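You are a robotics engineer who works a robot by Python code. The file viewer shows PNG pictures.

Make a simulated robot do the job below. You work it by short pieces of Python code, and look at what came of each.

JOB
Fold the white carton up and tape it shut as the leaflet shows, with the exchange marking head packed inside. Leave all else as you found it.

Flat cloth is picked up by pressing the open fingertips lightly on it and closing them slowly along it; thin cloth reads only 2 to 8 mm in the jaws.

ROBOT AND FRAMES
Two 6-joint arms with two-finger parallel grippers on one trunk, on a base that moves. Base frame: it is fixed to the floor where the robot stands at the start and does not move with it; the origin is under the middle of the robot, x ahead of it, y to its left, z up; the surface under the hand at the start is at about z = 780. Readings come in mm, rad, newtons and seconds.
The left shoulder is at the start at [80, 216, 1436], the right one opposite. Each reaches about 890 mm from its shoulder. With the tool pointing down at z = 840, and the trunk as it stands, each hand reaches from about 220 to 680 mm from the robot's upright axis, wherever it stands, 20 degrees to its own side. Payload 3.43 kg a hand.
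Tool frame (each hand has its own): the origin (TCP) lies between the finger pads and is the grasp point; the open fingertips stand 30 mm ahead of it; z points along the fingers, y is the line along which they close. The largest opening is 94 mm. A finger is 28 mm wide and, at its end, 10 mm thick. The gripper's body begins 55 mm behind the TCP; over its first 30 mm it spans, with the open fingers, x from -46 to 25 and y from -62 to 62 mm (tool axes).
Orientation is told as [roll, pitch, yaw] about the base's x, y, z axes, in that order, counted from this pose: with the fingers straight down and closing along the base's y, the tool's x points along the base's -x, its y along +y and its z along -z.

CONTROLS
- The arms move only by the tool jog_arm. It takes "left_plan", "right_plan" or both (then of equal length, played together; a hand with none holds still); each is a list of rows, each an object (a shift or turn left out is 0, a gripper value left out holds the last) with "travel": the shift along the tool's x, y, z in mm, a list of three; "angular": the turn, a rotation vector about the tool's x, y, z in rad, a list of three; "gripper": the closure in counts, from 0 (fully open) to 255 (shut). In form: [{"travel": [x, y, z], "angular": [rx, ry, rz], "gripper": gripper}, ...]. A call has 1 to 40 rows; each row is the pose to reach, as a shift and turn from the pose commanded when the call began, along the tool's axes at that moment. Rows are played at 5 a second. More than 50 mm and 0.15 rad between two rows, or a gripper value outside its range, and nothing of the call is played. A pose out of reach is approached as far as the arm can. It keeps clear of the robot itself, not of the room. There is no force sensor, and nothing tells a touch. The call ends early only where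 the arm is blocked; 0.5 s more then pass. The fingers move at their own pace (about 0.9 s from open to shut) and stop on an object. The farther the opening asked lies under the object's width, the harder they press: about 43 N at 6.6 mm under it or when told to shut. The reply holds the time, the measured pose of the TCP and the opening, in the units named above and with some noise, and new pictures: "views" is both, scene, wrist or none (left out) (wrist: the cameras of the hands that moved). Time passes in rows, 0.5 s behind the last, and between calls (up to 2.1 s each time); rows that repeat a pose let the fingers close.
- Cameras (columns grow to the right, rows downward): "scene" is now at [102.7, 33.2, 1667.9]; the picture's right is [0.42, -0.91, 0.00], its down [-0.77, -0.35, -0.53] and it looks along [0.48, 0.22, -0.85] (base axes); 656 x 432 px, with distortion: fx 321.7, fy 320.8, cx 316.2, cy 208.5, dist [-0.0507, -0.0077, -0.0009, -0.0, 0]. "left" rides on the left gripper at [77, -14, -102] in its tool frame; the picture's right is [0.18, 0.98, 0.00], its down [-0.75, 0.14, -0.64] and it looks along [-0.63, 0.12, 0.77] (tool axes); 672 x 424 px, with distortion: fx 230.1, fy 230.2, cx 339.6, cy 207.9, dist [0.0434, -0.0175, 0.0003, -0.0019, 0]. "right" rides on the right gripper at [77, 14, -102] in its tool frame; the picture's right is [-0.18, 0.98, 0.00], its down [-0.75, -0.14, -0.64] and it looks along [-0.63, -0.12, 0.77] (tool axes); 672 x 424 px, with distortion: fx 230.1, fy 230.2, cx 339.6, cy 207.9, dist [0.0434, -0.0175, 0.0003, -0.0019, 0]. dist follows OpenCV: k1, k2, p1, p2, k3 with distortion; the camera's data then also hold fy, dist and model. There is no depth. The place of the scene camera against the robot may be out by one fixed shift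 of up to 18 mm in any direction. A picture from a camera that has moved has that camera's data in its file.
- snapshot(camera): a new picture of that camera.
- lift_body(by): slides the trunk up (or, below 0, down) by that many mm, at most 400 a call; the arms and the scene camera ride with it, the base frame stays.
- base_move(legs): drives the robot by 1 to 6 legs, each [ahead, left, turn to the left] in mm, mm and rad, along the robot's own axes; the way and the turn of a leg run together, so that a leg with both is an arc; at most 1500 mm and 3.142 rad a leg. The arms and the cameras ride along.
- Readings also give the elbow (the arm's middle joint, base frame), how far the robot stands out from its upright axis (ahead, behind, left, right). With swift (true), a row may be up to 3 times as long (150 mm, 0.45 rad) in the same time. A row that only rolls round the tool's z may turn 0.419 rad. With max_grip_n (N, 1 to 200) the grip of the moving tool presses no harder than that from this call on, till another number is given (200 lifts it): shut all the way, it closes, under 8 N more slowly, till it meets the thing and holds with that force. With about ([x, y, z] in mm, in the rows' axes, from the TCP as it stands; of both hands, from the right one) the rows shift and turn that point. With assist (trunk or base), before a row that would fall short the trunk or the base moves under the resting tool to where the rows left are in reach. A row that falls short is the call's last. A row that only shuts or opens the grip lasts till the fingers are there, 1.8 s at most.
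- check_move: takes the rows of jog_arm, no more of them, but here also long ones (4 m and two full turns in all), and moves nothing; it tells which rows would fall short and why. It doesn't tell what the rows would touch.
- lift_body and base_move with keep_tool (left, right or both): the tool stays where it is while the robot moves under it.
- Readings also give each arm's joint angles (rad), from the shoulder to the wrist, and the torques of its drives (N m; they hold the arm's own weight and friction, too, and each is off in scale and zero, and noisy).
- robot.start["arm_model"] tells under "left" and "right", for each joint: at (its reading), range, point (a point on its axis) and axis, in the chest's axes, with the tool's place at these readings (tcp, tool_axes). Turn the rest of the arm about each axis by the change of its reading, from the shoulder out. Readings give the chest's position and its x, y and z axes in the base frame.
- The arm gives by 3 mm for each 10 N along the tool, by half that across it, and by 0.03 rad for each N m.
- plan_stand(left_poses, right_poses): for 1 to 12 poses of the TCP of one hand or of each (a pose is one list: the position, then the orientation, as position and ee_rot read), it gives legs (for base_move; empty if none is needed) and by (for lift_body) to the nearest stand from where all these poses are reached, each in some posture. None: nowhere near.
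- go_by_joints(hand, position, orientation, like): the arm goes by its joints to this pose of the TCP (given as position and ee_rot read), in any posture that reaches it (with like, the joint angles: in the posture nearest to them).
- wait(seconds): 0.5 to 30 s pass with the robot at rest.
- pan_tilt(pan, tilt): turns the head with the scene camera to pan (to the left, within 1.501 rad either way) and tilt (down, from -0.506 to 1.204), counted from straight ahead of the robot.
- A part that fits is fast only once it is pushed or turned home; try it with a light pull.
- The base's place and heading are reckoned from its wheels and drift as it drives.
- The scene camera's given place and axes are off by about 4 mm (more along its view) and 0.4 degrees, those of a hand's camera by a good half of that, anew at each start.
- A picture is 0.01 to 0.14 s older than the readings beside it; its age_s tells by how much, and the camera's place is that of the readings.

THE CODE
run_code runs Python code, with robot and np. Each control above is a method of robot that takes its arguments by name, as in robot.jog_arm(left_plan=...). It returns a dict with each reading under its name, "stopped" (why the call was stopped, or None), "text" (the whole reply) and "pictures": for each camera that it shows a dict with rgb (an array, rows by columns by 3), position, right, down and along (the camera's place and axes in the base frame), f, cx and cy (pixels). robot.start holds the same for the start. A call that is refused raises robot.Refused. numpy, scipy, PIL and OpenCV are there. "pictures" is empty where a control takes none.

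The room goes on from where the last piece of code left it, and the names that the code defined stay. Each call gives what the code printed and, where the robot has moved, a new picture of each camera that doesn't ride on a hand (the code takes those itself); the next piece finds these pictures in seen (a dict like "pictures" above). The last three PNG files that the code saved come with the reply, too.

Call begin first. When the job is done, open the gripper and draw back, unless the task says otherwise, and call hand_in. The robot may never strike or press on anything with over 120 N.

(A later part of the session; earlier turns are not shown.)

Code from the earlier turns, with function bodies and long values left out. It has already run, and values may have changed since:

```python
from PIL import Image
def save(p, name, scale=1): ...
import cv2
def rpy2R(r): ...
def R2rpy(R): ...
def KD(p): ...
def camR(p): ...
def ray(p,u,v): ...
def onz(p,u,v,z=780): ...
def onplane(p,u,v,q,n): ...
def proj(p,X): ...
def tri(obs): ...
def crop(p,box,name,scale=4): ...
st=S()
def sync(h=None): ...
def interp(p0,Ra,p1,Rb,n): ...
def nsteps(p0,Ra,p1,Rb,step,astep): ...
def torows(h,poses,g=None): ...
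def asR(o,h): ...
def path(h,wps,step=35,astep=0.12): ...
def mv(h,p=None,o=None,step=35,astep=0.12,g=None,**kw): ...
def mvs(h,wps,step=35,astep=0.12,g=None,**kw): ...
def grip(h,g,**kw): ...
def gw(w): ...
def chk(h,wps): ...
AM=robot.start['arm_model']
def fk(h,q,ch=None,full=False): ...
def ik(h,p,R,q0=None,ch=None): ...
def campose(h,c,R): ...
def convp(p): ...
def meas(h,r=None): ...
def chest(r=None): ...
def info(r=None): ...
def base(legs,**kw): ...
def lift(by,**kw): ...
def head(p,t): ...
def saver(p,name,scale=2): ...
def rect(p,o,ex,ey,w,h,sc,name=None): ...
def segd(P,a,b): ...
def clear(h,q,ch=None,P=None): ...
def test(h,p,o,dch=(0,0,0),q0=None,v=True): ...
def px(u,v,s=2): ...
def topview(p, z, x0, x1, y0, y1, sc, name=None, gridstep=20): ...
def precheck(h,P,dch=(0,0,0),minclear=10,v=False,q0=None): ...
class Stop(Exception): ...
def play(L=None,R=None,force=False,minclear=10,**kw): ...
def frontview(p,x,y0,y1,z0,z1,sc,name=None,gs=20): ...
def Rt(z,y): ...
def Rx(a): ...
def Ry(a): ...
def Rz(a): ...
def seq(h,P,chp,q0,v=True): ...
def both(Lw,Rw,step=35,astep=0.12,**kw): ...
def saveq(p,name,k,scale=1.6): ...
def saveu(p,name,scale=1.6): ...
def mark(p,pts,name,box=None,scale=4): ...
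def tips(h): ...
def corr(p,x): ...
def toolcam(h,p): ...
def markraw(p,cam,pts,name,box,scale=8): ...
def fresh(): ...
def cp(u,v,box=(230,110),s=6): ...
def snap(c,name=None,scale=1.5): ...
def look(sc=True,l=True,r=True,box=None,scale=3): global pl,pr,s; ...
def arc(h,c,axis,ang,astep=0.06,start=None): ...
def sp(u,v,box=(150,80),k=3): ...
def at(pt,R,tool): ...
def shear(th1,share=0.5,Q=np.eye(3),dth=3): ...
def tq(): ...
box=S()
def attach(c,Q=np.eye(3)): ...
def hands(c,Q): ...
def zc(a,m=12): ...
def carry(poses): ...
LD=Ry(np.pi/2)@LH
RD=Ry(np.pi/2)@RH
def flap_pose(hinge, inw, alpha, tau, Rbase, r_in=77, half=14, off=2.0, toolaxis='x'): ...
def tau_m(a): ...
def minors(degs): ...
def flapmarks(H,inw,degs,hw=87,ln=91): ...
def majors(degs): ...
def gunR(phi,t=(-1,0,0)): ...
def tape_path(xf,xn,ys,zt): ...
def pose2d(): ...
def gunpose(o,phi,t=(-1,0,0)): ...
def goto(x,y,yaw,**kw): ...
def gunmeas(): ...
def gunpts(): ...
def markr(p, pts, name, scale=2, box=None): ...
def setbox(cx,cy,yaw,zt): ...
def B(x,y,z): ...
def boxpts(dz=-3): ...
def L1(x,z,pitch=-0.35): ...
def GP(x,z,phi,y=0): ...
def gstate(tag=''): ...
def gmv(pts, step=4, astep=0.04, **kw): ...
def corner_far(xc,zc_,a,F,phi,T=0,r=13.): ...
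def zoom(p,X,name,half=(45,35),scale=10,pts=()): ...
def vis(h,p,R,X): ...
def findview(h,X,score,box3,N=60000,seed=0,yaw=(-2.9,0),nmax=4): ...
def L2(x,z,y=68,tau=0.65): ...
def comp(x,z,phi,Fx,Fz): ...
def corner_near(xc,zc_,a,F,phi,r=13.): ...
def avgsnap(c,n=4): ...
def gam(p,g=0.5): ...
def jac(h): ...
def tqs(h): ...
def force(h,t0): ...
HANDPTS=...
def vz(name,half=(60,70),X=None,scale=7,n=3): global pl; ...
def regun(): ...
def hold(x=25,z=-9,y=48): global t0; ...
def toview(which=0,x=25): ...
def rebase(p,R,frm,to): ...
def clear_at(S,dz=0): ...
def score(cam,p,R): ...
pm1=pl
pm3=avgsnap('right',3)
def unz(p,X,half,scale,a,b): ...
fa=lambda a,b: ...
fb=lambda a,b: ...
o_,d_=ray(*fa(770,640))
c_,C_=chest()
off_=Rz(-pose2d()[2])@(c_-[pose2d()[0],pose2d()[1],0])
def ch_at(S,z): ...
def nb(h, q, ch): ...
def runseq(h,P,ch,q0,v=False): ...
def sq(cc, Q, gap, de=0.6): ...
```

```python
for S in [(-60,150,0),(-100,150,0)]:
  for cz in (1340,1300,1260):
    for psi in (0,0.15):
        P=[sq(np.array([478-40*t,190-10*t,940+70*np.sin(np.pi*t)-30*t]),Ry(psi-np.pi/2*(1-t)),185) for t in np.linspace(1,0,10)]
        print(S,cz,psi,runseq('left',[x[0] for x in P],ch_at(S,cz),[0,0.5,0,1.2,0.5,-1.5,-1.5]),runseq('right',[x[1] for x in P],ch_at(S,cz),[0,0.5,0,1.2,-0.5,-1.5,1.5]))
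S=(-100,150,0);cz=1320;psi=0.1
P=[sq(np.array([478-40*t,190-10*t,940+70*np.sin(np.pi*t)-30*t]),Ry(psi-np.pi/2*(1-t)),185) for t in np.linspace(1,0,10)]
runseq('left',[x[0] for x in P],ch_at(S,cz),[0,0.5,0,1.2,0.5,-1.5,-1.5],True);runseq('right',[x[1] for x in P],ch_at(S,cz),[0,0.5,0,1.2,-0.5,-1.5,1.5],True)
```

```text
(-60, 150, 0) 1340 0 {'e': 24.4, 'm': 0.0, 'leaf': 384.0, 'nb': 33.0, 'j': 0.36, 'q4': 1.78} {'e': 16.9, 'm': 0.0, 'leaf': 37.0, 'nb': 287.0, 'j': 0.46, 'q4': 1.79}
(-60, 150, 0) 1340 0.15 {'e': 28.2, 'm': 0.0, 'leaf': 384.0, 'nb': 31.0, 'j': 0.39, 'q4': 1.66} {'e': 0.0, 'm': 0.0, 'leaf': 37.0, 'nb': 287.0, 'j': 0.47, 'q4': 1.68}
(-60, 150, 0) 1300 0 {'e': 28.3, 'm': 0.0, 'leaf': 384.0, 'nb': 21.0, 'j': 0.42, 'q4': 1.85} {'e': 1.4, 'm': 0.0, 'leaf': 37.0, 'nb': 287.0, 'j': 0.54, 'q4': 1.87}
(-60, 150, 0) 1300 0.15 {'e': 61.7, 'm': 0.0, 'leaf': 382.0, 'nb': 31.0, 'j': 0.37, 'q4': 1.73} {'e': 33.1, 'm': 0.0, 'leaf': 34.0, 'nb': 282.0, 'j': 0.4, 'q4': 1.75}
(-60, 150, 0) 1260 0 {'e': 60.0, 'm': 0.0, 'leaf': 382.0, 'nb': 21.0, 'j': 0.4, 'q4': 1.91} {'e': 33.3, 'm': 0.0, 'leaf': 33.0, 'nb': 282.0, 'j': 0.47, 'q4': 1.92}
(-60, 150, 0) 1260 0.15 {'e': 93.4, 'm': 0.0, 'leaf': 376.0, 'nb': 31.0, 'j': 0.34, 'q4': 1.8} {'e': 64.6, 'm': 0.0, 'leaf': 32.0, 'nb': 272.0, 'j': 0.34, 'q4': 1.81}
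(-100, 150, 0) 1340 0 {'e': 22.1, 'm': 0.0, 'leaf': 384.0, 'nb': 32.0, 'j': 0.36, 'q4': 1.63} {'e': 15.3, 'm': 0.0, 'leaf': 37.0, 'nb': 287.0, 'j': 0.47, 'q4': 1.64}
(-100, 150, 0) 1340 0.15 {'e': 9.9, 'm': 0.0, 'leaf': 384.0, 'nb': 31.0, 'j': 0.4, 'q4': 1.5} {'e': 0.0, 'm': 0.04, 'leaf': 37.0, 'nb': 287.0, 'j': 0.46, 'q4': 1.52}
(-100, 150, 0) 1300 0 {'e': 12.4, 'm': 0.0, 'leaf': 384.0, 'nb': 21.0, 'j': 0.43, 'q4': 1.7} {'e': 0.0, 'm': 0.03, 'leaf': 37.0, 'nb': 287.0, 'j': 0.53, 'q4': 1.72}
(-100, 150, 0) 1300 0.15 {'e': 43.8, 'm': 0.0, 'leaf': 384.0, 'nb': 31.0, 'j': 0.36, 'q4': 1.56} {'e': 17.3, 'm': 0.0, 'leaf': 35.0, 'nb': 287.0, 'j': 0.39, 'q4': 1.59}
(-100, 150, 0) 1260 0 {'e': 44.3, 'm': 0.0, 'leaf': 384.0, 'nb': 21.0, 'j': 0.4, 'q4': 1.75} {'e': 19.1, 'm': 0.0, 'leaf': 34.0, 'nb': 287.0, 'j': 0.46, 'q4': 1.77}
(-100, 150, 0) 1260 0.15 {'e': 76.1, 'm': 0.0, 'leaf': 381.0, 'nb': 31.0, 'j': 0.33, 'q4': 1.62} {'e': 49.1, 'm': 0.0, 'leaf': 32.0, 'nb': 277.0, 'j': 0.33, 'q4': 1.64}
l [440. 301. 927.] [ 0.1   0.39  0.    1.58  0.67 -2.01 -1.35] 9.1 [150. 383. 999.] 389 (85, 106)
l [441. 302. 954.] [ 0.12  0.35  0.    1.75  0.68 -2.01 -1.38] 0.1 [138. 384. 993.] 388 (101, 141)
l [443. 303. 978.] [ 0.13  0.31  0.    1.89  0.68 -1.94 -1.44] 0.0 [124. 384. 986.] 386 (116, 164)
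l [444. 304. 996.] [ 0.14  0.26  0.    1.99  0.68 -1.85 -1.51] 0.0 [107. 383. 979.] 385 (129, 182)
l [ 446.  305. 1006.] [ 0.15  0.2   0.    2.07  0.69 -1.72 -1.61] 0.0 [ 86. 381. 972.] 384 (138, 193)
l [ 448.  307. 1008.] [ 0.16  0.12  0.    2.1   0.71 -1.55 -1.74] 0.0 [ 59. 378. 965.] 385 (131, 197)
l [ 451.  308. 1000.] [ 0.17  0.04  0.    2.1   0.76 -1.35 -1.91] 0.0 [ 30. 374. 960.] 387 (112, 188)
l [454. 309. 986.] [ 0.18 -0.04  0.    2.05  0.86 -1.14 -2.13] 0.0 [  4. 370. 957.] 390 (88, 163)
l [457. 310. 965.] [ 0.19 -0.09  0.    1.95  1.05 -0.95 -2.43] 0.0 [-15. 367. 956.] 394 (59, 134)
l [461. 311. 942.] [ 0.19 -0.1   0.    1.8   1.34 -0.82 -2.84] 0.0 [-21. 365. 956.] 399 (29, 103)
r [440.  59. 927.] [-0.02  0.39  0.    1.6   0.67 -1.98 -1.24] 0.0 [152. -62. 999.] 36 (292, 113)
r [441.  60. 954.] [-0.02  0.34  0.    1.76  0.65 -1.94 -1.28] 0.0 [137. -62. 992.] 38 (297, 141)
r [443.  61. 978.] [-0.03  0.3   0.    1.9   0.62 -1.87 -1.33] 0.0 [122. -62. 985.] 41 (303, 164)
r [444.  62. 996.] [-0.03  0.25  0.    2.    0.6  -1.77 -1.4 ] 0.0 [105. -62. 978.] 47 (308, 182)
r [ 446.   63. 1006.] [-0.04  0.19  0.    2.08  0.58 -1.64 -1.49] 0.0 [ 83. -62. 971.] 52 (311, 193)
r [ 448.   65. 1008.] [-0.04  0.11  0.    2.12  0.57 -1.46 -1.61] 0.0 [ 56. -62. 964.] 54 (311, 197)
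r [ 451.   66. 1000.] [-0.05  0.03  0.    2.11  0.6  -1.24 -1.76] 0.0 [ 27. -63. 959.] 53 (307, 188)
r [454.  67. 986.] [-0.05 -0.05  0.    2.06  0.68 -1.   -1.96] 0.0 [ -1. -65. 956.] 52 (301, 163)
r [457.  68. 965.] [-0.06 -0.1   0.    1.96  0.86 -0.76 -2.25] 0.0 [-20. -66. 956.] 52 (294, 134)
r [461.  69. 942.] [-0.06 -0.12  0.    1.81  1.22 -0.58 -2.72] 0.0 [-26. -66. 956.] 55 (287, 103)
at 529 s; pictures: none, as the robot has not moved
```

```python
for S in [(-160,160,0),(-210,160,0)]:
  for cz in (1350,1320,1290):
    for psi in (0.05,0.15):
        P=[sq(np.array([478-10*t,190-0*t,940+70*np.sin(np.pi*t)-30*t]),Ry(psi-np.pi/2*(1-t)),185,0.55) for t in np.linspace(1,0,10)]
        print(S,cz,psi,runseq('left',[x[0] for x in P],ch_at(S,cz),[0,0.5,0,1.2,0.5,-1.5,-1.5]),runseq('right',[x[1] for x in P],ch_at(S,cz),[0,0.5,0,1.2,0.5,-1.5,-1.5]))
print(st.last['left_joint angles'],st.last['right_joint angles'])
```

```text
(-160, 160, 0) 1350 0.05 {'e': 10.1, 'm': 0.0, 'leaf': 390.0, 'nb': 30.0, 'j': 0.44, 'q4': 1.15} {'e': 5.6, 'm': 0.0, 'leaf': 48.0, 'nb': 282.0, 'j': 0.56, 'q4': 1.16}
(-160, 160, 0) 1350 0.15 {'e': 0.0, 'm': 0.15, 'leaf': 390.0, 'nb': 33.0, 'j': 0.44, 'q4': 1.02} {'e': 0.0, 'm': 0.21, 'leaf': 47.0, 'nb': 282.0, 'j': 0.5, 'q4': 1.03}
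(-160, 160, 0) 1320 0.05 {'e': 0.0, 'm': 0.08, 'leaf': 390.0, 'nb': 25.0, 'j': 0.47, 'q4': 1.22} {'e': 0.0, 'm': 0.14, 'leaf': 48.0, 'nb': 282.0, 'j': 0.55, 'q4': 1.23}
(-160, 160, 0) 1320 0.15 {'e': 0.0, 'm': 0.08, 'leaf': 390.0, 'nb': 33.0, 'j': 0.4, 'q4': 1.1} {'e': 0.0, 'm': 0.13, 'leaf': 47.0, 'nb': 282.0, 'j': 0.43, 'q4': 1.11}
(-160, 160, 0) 1290 0.05 {'e': 0.0, 'm': 0.05, 'leaf': 390.0, 'nb': 25.0, 'j': 0.43, 'q4': 1.28} {'e': 0.0, 'm': 0.1, 'leaf': 48.0, 'nb': 282.0, 'j': 0.48, 'q4': 1.29}
(-160, 160, 0) 1290 0.15 {'e': 0.0, 'm': 0.01, 'leaf': 390.0, 'nb': 33.0, 'j': 0.36, 'q4': 1.17} {'e': 0.0, 'm': 0.06, 'leaf': 47.0, 'nb': 282.0, 'j': 0.37, 'q4': 1.17}
(-210, 160, 0) 1350 0.05 {'e': 17.1, 'm': 0.0, 'leaf': 390.0, 'nb': 34.0, 'j': 0.4, 'q4': 0.77} {'e': 12.9, 'm': 0.0, 'leaf': 48.0, 'nb': 282.0, 'j': 0.51, 'q4': 0.79}
(-210, 160, 0) 1350 0.15 {'e': 0.0, 'm': 0.13, 'leaf': 390.0, 'nb': 33.0, 'j': 0.46, 'q4': 0.52} {'e': 0.0, 'm': 0.2, 'leaf': 47.0, 'nb': 282.0, 'j': 0.52, 'q4': 0.54}
(-210, 160, 0) 1320 0.05 {'e': 0.0, 'm': 0.03, 'leaf': 390.0, 'nb': 25.0, 'j': 0.49, 'q4': 0.88} {'e': 0.0, 'm': 0.07, 'leaf': 48.0, 'nb': 282.0, 'j': 0.57, 'q4': 0.89}
(-210, 160, 0) 1320 0.15 {'e': 0.0, 'm': 0.21, 'leaf': 390.0, 'nb': 33.0, 'j': 0.41, 'q4': 0.68} {'e': 0.0, 'm': 0.25, 'leaf': 47.0, 'nb': 282.0, 'j': 0.45, 'q4': 0.7}
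(-210, 160, 0) 1290 0.05 {'e': 0.0, 'm': 0.18, 'leaf': 390.0, 'nb': 25.0, 'j': 0.45, 'q4': 0.96} {'e': 0.0, 'm': 0.22, 'leaf': 48.0, 'nb': 282.0, 'j': 0.49, 'q4': 0.97}
(-210, 160, 0) 1290 0.15 {'e': 0.0, 'm': 0.14, 'leaf': 390.0, 'nb': 33.0, 'j': 0.37, 'q4': 0.79} {'e': 0.0, 'm': 0.19, 'leaf': 47.0, 'nb': 282.0, 'j': 0.39, 'q4': 0.8}
[0.01, 0.106, 0.0, 2.189, 0.11, -1.707, -0.145] [0.0, 0.709, 0.0, 0.716, -0.038, -1.332, -1.182]
at 529 s; pictures: none, as the robot has not moved
```

```python
mvs('right',[((720,0,1060),Ry(-0.3)@RD),((640,50,1140),Ry(-0.5)@RD)],step=30,g=gw(36))
head(1.5,1.1); s=snap('scene'); save(s,'s.png',1.5)
head(-0.3,1.0)
clear_at((-190,160,0)); clear_at((-190,160,0.383))
```

```text
left {'up': 646, 'fore': 578, 'hand': 484, 'cam': 545, 'fing': 460} [ 343.  358. 1155.]
right {'up': 368, 'fore': 303, 'hand': 173, 'cam': 209, 'fing': 127} [ 417.   28. 1139.]
left {'up': 736, 'fore': 730, 'hand': 677, 'cam': 712, 'fing': 671} [ 231.  543. 1155.]
right {'up': 376, 'fore': 382, 'hand': 372, 'cam': 352, 'fing': 361} [ 423.  265. 1139.]
at 536 s; pictures: scene, s.png
```

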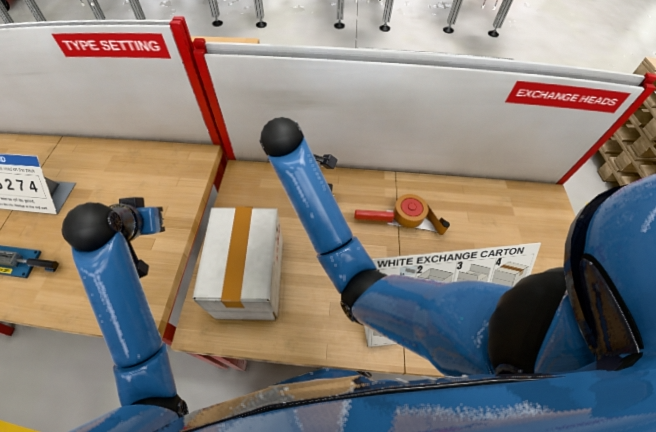

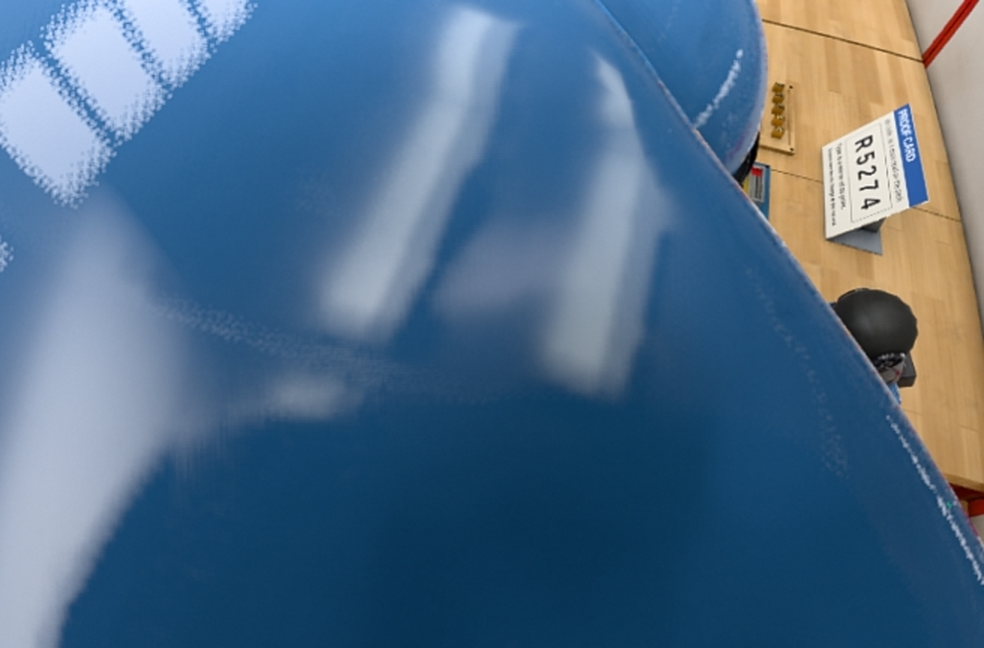

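```python
goto(-190,160,0); head(0,0.95)
s=avgsnap('scene',3); topview(s,974,300,660,50,330,2.5,'t.png')
```

```text
l [ 339.5  366.5 1154.6] [-0.004 -0.596 -0.179] w 0.0 q [ 0.01  0.11  0.    2.19  0.11 -1.71 -0.14] err [0. 0. 0.] [0. 0. 0.]
r [ 414.2   35.  1138.1] [-0.501  0.002  1.189] w 36.4 q [-0.27  0.37  0.    1.78 -0.3  -1.74 -1.03] err [0. 0. 0.] [0. 0. 0.]
t 539.5 stopped None chest [-192.  167. 1498.] hd 0.006
(np.float64(-191.5574585573622), np.float64(164.6928658778044), 0.00599999999999995)
at 541 s; pictures: scene, t.png
```

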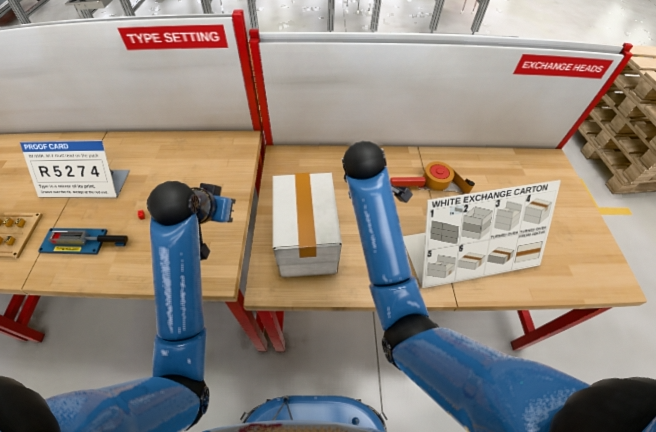

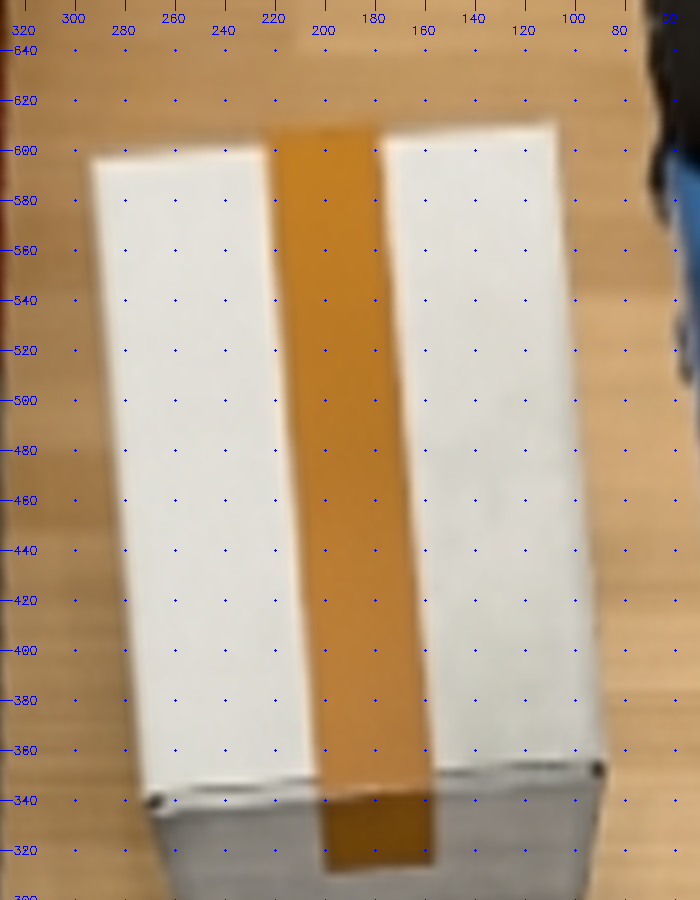

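```python
setbox(476,190.5,np.radians(4.5),975)
psi=0.15; de=0.55
Q0=box.Q@Ry(psi-np.pi/2); cc0=B(0,0,-36)
dz=chest()[0][2]-1325
A,Bq=sq(cc0+[0,0,dz],Q0,185+70,de)
print(A[0],Bq[0])
PL=path('left',[A],30,0.1); PR=path('right',[Bq],30,0.1)
print(precheck('left',PL,v=True),precheck('right',PR,v=True))
A2,B2=sq(cc0+[0,0,dz*0.6],box.Q@Ry(-0.9),185+70,de)
print(precheck('left',path('left',[A2],30,0.1),v=True),precheck('right',path('right',[B2],30,0.1),v=True))
```

```text
[ 445.832  343.721 1114.428] [ 470.173   34.446 1114.428]
left ok True margin 0.31 leaflet 426 max joint step 0.21 qend [ 0.14  0.07  0.    1.63  1.2  -0.67 -2.7 ]
right ok True margin 0.22 leaflet 49 max joint step 0.23 qend [ 0.09  0.17  0.    1.49  1.28 -0.75 -2.78]
True True
left ok True margin 0.37 leaflet 422 max joint step 0.14 qend [ 0.14  0.18  0.    1.55  0.73 -1.   -2.07]
right ok True margin 0.36 leaflet 27 max joint step 0.18 qend [ 0.07  0.29  0.    1.41  0.8  -1.03 -2.18]
True True
at 541 s; pictures: none, as the robot has not moved
```

```python
both([A],[Bq],step=30,astep=0.1,gl=gw(36),gr=gw(36))
for d_ in (0,-60,-120,-173): clear_at(pose2d(),d_)
s=snap('scene'); crop(s,(170,110,520,330),'s.png',3)
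```

```text
left {'up': 668, 'fore': 562, 'hand': 456, 'cam': 574, 'fing': 425} [ 446.  343. 1114.]
right {'up': 398, 'fore': 125, 'hand': 91, 'cam': 49, 'fing': 112} [ 470.   34. 1115.]
left {'up': 654, 'fore': 556, 'hand': 451, 'cam': 572, 'fing': 421} [ 446.  343. 1054.]
right {'up': 372, 'fore': 99, 'hand': 69, 'cam': 21, 'fing': 95} [ 470.   34. 1055.]
left {'up': 640, 'fore': 554, 'hand': 453, 'cam': 574, 'fing': 424} [446. 343. 994.]
right {'up': 346, 'fore': 77, 'hand': 57, 'cam': 13, 'fing': 98} [470.  34. 995.]
left {'up': 630, 'fore': 553, 'hand': 458, 'cam': 579, 'fing': 432} [446. 343. 941.]
right {'up': 323, 'fore': 59, 'hand': 46, 'cam': 21, 'fing': 105} [470.  34. 942.]
at 545 s; pictures: scene, s.png
```

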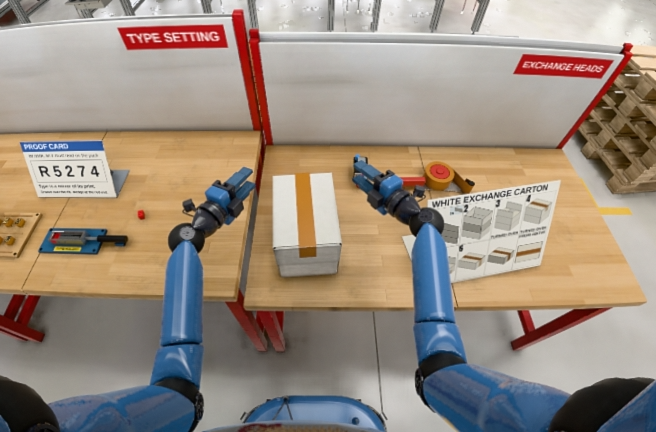

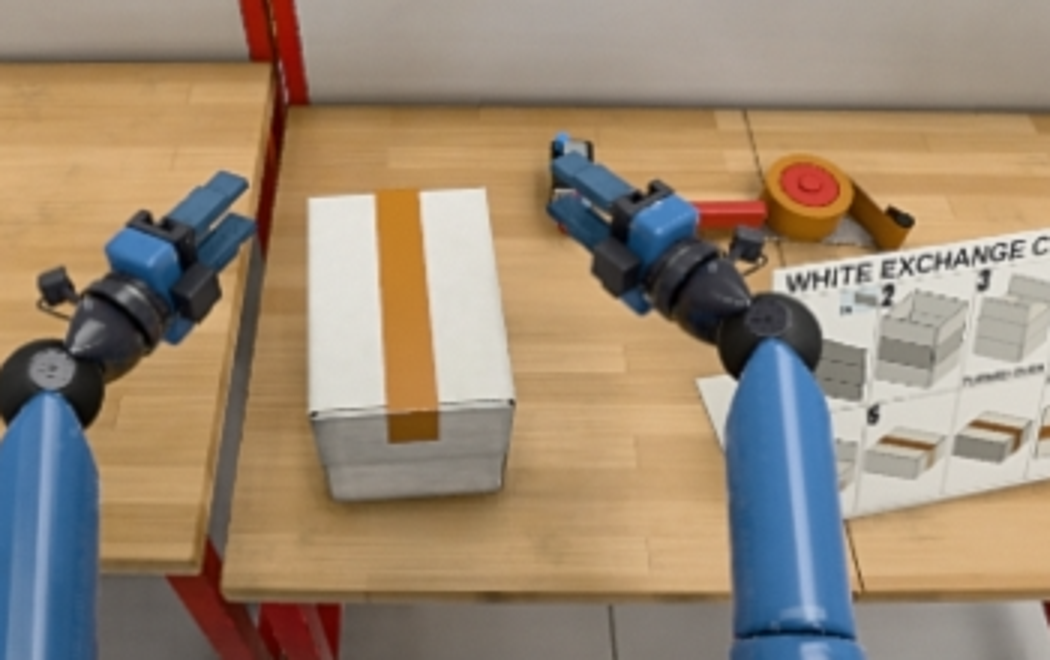

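```python
A,Bq=sq(cc0+[0,0,dz],Q0,185+34,de); both([A],[Bq],step=15)
lift(-110); s=snap('scene'); crop(s,(170,110,520,380),'s0.png',3)
lift(1325-chest()[0][2])
A,Bq=sq(cc0,Q0,185+24,de); both([A],[Bq],step=10)
look(box=(170,110,520,380))
```

```text
l [ 447.4  324.1 1005.8] [ 1.449 -0.079 -2.036] w 36.1 q [ 0.09  0.07  0.    1.63  1.17 -0.61 -2.66] err [0. 0. 0.] [0. 0. 0.]
r [ 470.9   51.2 1006.2] [-1.439 -0.081  2.194] w 36.4 q [ 0.05  0.17  0.    1.5   1.25 -0.72 -2.75] err [0. 0. 0.] [0. 0. 0.]
t 548.3 stopped None chest [-194.  166. 1388.] hd 0.006
l [447.4 325.4 942.7] [ 1.449 -0.079 -2.036] w 36.1 q [ 0.09  0.06  0.    1.63  1.17 -0.61 -2.66] err [0. 0. 0.] [0. 0. 0.]
r [469.5  50.7 942.1] [-1.439 -0.081  2.194] w 36.4 q [ 0.05  0.17  0.    1.5   1.25 -0.72 -2.75] err [0. 0. 0.] [0. 0. 0.]
t 549.6 stopped None chest [-192.  167. 1324.] hd 0.006
at 550 s; pictures: scene, l.png, r.png, s.png
```

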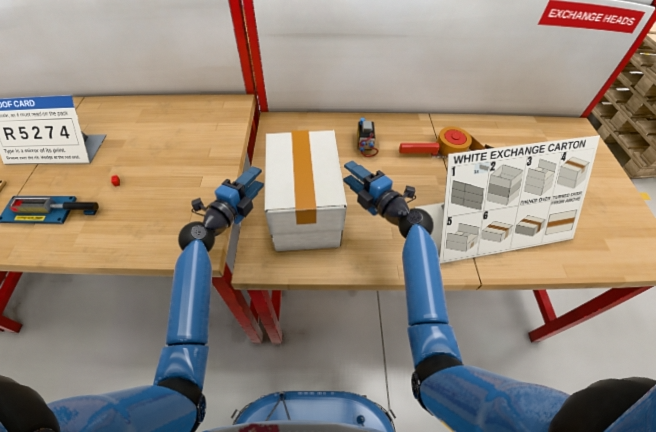

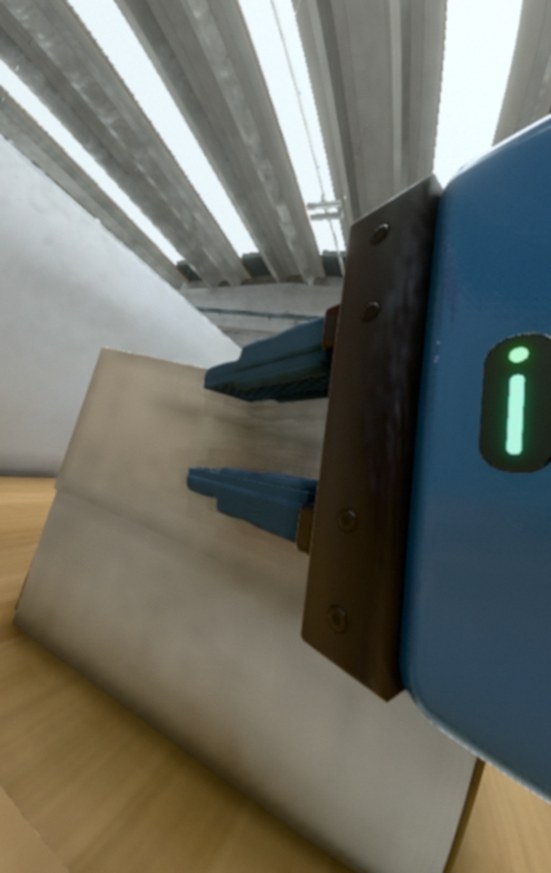

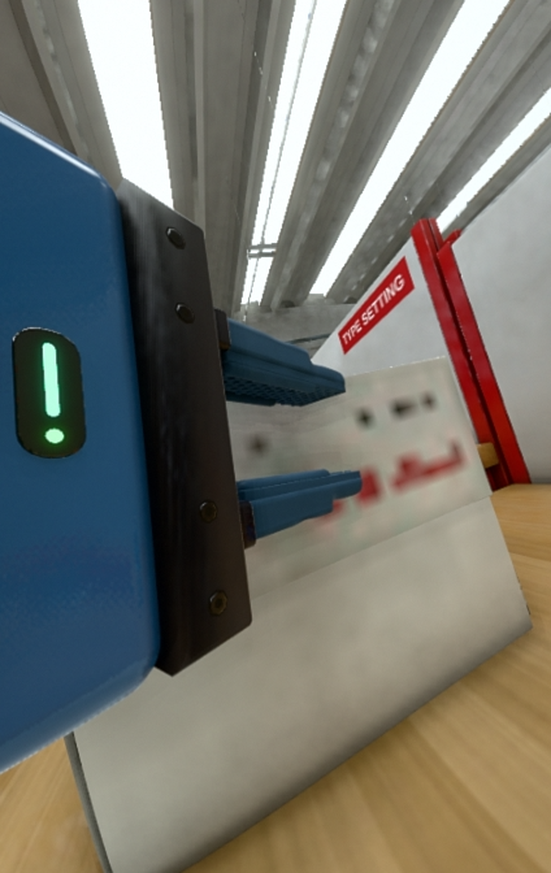

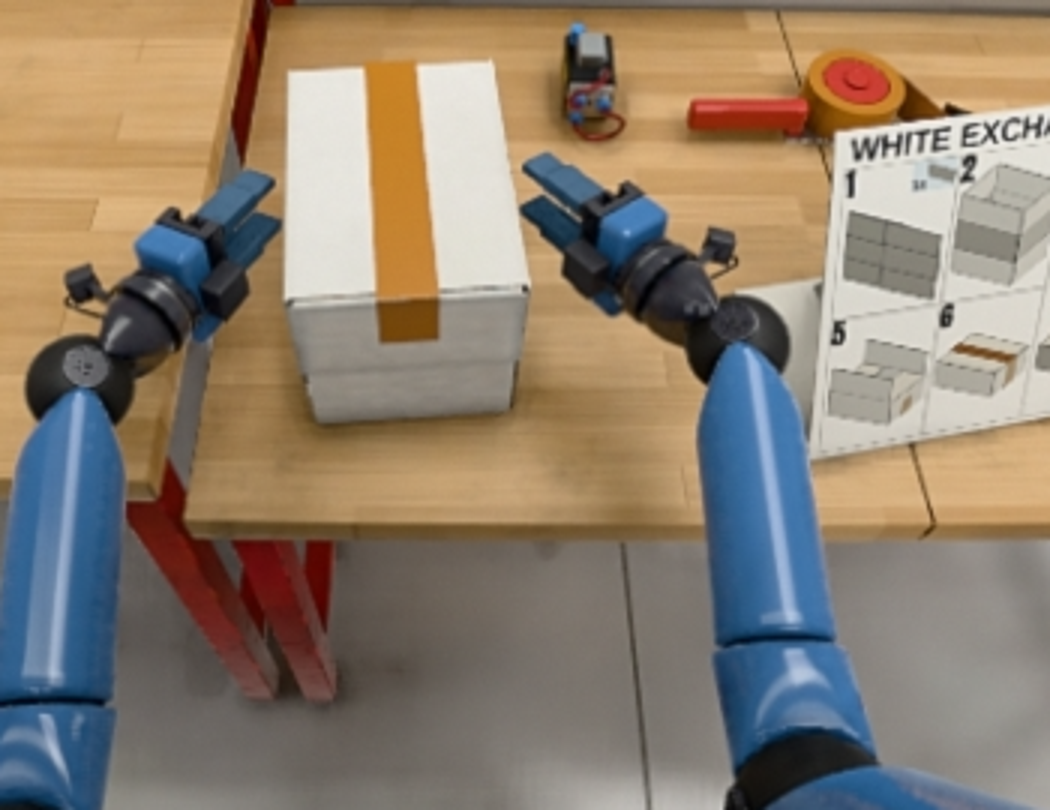

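```python
tl0,tr0=tqs('left'),tqs('right')
def sqstate(tag=''):
    fresh(); print(tag,'eL',np.round(meas('left')[0]-st.cmd['left'][0],1),'eR',np.round(meas('right')[0]-st.cmd['right'][0],1),'FL',np.round(force('left',tl0),1),'FR',np.round(force('right',tr0),1))
for gap in (196,188,184,180,176,173):
    A,Bq=sq(cc0,Q0,gap,de); both([A],[Bq],step=2); sqstate(gap)
    if force('right',tr0)[1]-force('left',tl0)[1]>18: break
s=snap('scene'); crop(s,(200,110,420,280),'s.png',4)
```

```text
196 eL [ 0.9 -1.2 -1. ] eR [-0.8 -0.3 -0.5] FL [ 3.2 -0.4 -0.6] FR [-3.5 -0.8  2. ]
188 eL [ 0.2 -1.1 -0.4] eR [-0.1  0.2 -1.1] FL [ 1.5 -0.3  0.3] FR [-1.9 -0.7  1.1]
184 eL [ 0.4  0.6 -0.8] eR [ 0.3 -1.5 -1.3] FL [ 3.5 -5.4 -0.8] FR [-4.4  4.4  1.4]
180 eL [ 0.4  2.4 -0.8] eR [ 0.1 -3.4 -1.4] FL [  1.5 -10.3   0.1] FR [-3.7 10.   0.7]
at 555 s; pictures: scene, s.png
```

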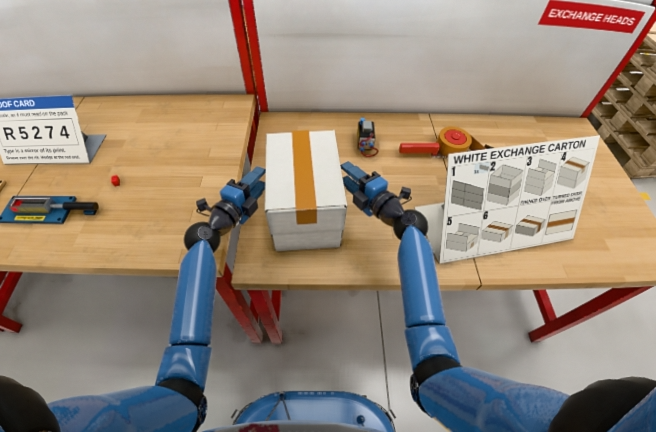

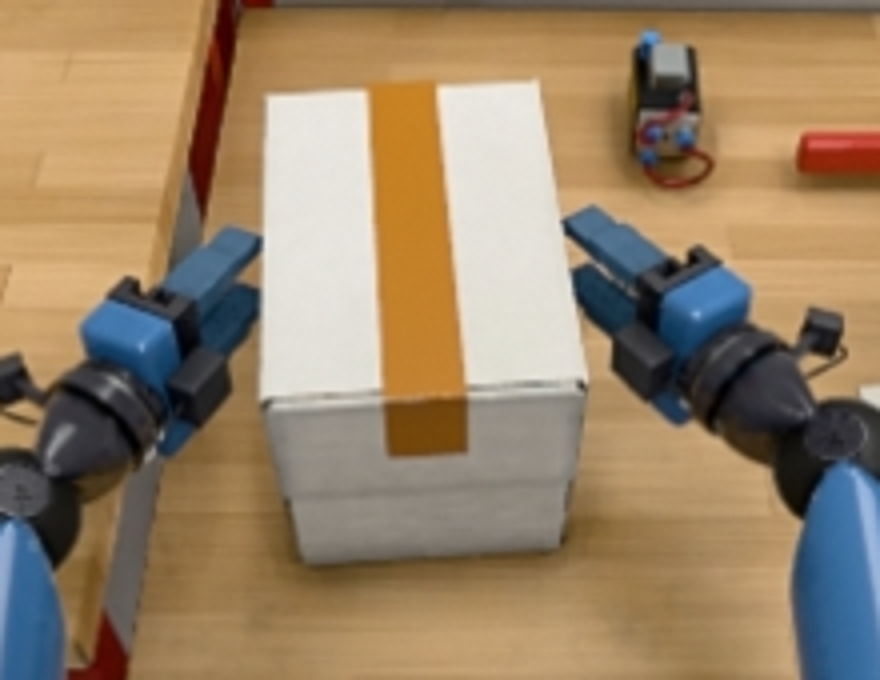

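```python
gap=178
A,Bq=sq(cc0,Q0,gap,de); both([A],[Bq],step=2)
def qturn(cA,cB,yawA,yawB,rel,hx,hz,n=36,m=10):
    # the carton (half sizes hx,hz as it stands) turns a quarter about y, top away; rel: contact from its middle
    out=[]
    for t in np.linspace(0,1,n+1):
        th=np.pi/2*t; c=np.array(cA,float)*(1-t)+np.array(cB,float)*t
        z=780+m+hx*np.sin(th)+hz*np.cos(th); Qb=Rz(yawA*(1-t)+yawB*t)@Ry(th)
        out.append((np.array([c[0],c[1],z])+Qb@np.array(rel,float),Qb@Ry(psi-np.pi/2)))
    return out
TR=qturn((476,190.5),(440,180),box.yaw,0,(0,0,61.5),131,97.5)
HP=[sq(c,Q,gap,de) for c,Q in TR]
both([HP[0][0]],[HP[0][1]],step=3); sqstate('lifted')
print(precheck('left',[x[0] for x in HP],v=True),precheck('right',[x[1] for x in HP],v=True))
r_=robot.check_move(left_plan=torows('left',[x[0] for x in HP[1:]]),right_plan=torows('right',[x[1] for x in HP[1:]])); print(r_['text'][:600])
s=snap('scene'); crop(s,(200,110,420,280),'s.png',4); pr=snap('right'); saveu(pr,'r.png',1.3)
```

```text
lifted eL [ 0.3  2.7 -2.7] eR [ 1.  -4.9 -1.9] FL [  3.8 -13.6  -0.2] FR [-3.4 14.   0.9]
left ok True margin 0.26 leaflet 386 max joint step 0.16 qend [ 0.03  1.02  0.    0.5   0.55 -1.67 -1.55]
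right ok True margin 0.28 leaflet 45 max joint step 0.14 qend [-0.01  1.    0.    0.53  0.55 -1.66 -1.51]
True True
every row is in reach
at 557 s; pictures: scene, s.png, r.png
```

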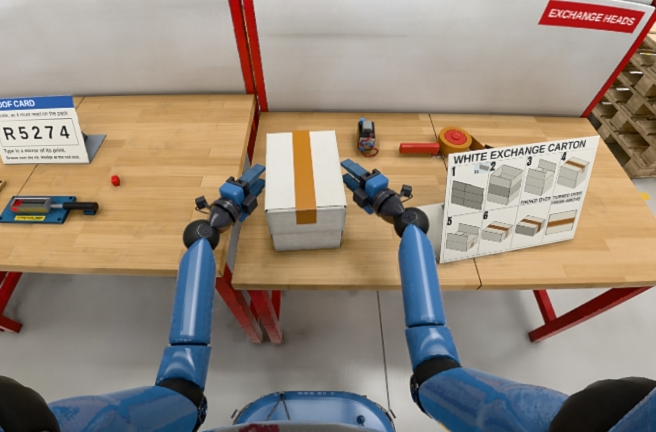

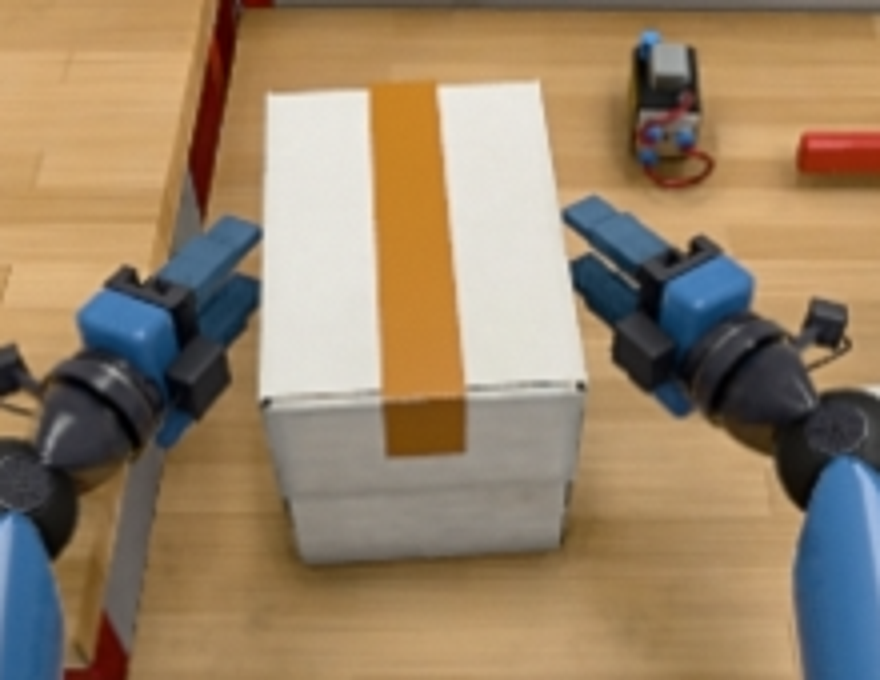

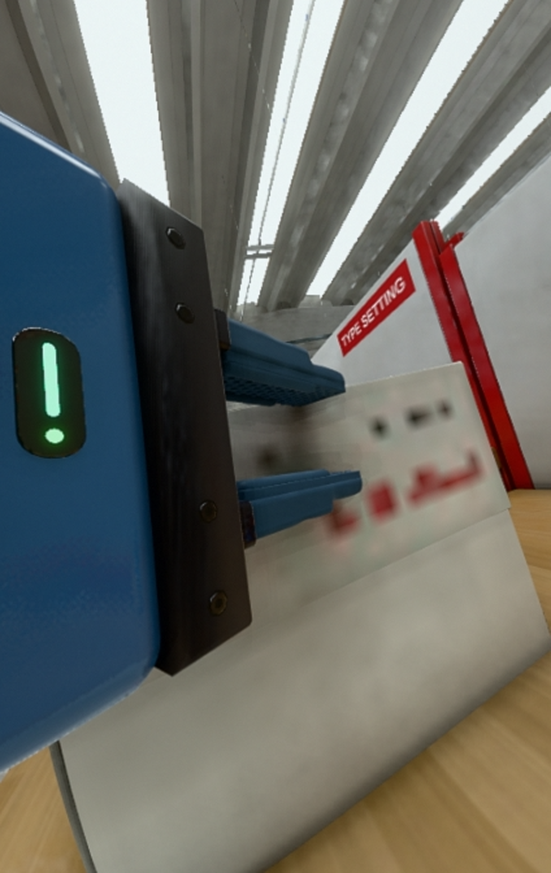

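```python
def gray(p): return cv2.cvtColor(p['rgb'],cv2.COLOR_RGB2GRAY).astype(np.float32)
def shift(p,q,bx):
    a=gray(p)[bx[1]:bx[3],bx[0]:bx[2]]; b=gray(q)[bx[1]:bx[3],bx[0]:bx[2]]
    M=np.eye(2,3,dtype=np.float32)
    try: cv2.findTransformECC(a,b,M,cv2.MOTION_TRANSLATION,(3,100,1e-5),None,3)
    except Exception as e: return None
    return np.round(M[:,2],2)
sA=avgsnap('scene',3); rA=avgsnap('right',2); print(meas('left')[0],meas('right')[0],chest()[0])
A,Bq=sq(cc0,Q0,gap,de); both([A],[Bq],step=3); sqstate('down')
sB=avgsnap('scene',3); rB=avgsnap('right',2); print(meas('left')[0],meas('right')[0],chest()[0])
for nm,bx in dict(far=(275,122,330,142),near=(275,200,340,232),foot=(280,238,335,258),head=(350,112,388,160),fingerR=(345,155,375,190)).items(): print(nm,shift(sA,sB,bx))
Image.fromarray(np.hstack([rA['rgb'],rB['rgb']])).resize((2016,636)).save('r.png')
```

```text
[449.187 308.056 949.   ] [468.118  67.941 949.8  ] [-191.393  166.726 1324.4  ]
down eL [-0.2  3.9  0.2] eR [-0.9 -4.9 -0.3] FL [  3.  -12.8  -0.5] FR [-4.  13.1  1.3]
[448.692 309.237 941.9  ] [466.25   67.955 941.4  ] [-191.586  166.781 1324.4  ]
far [-0.03  0.03]
near [-0.03 -0.03]
foot [-0.27 -0.02]
head [-0.01 -0.01]
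fingerR [-0.53  2.01]
at 559 s; pictures: scene
```

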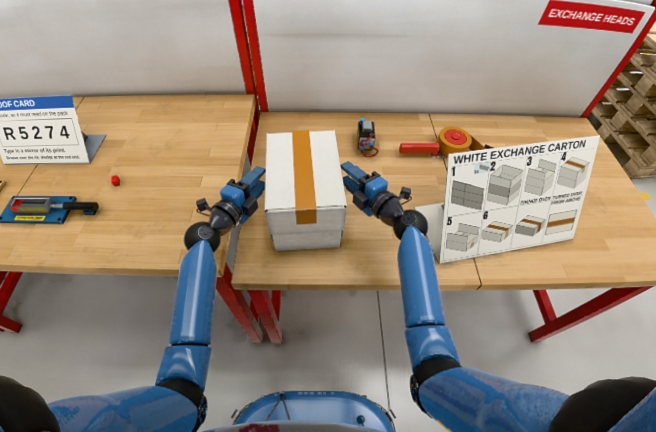

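```python
A,Bq=sq(cc0+box.Q@np.array([8,0,0.]),Q0,gap,de); both([A],[Bq],step=2); sqstate('x+8')
sC=avgsnap('scene',3)
for nm,bx in dict(far=(275,122,330,142),near=(275,200,340,232),foot=(280,238,335,258),head=(350,112,388,160),fingerR=(345,155,375,190)).items(): print(nm,shift(sB,sC,bx))
pr=avgsnap('right',2); pl=avgsnap('left',2)
P,R=meas('right'); zoom(pr,P+R@np.array([0,0,20]),'r.png',half=(80,60),scale=6)
P,R=meas('left'); zoom(pl,P+R@np.array([0,0,20]),'l.png',half=(80,60),scale=6)
crop(sC,(235,150,385,215),'s.png',8)
```

```text
x+8 eL [ 0.6  2.9 -1.2] eR [-1.  -4.8 -0.3] FL [  4.1 -12.6  -0.5] FR [-3.6 13.   2. ]
far [ 0.27 -0.94]
near [-0.14 -1.35]
foot [-1.5  -1.16]
head [-0.01  0.01]
fingerR [-0.4  -1.91]
at 560 s; pictures: scene, r.png, l.png, s.png
```

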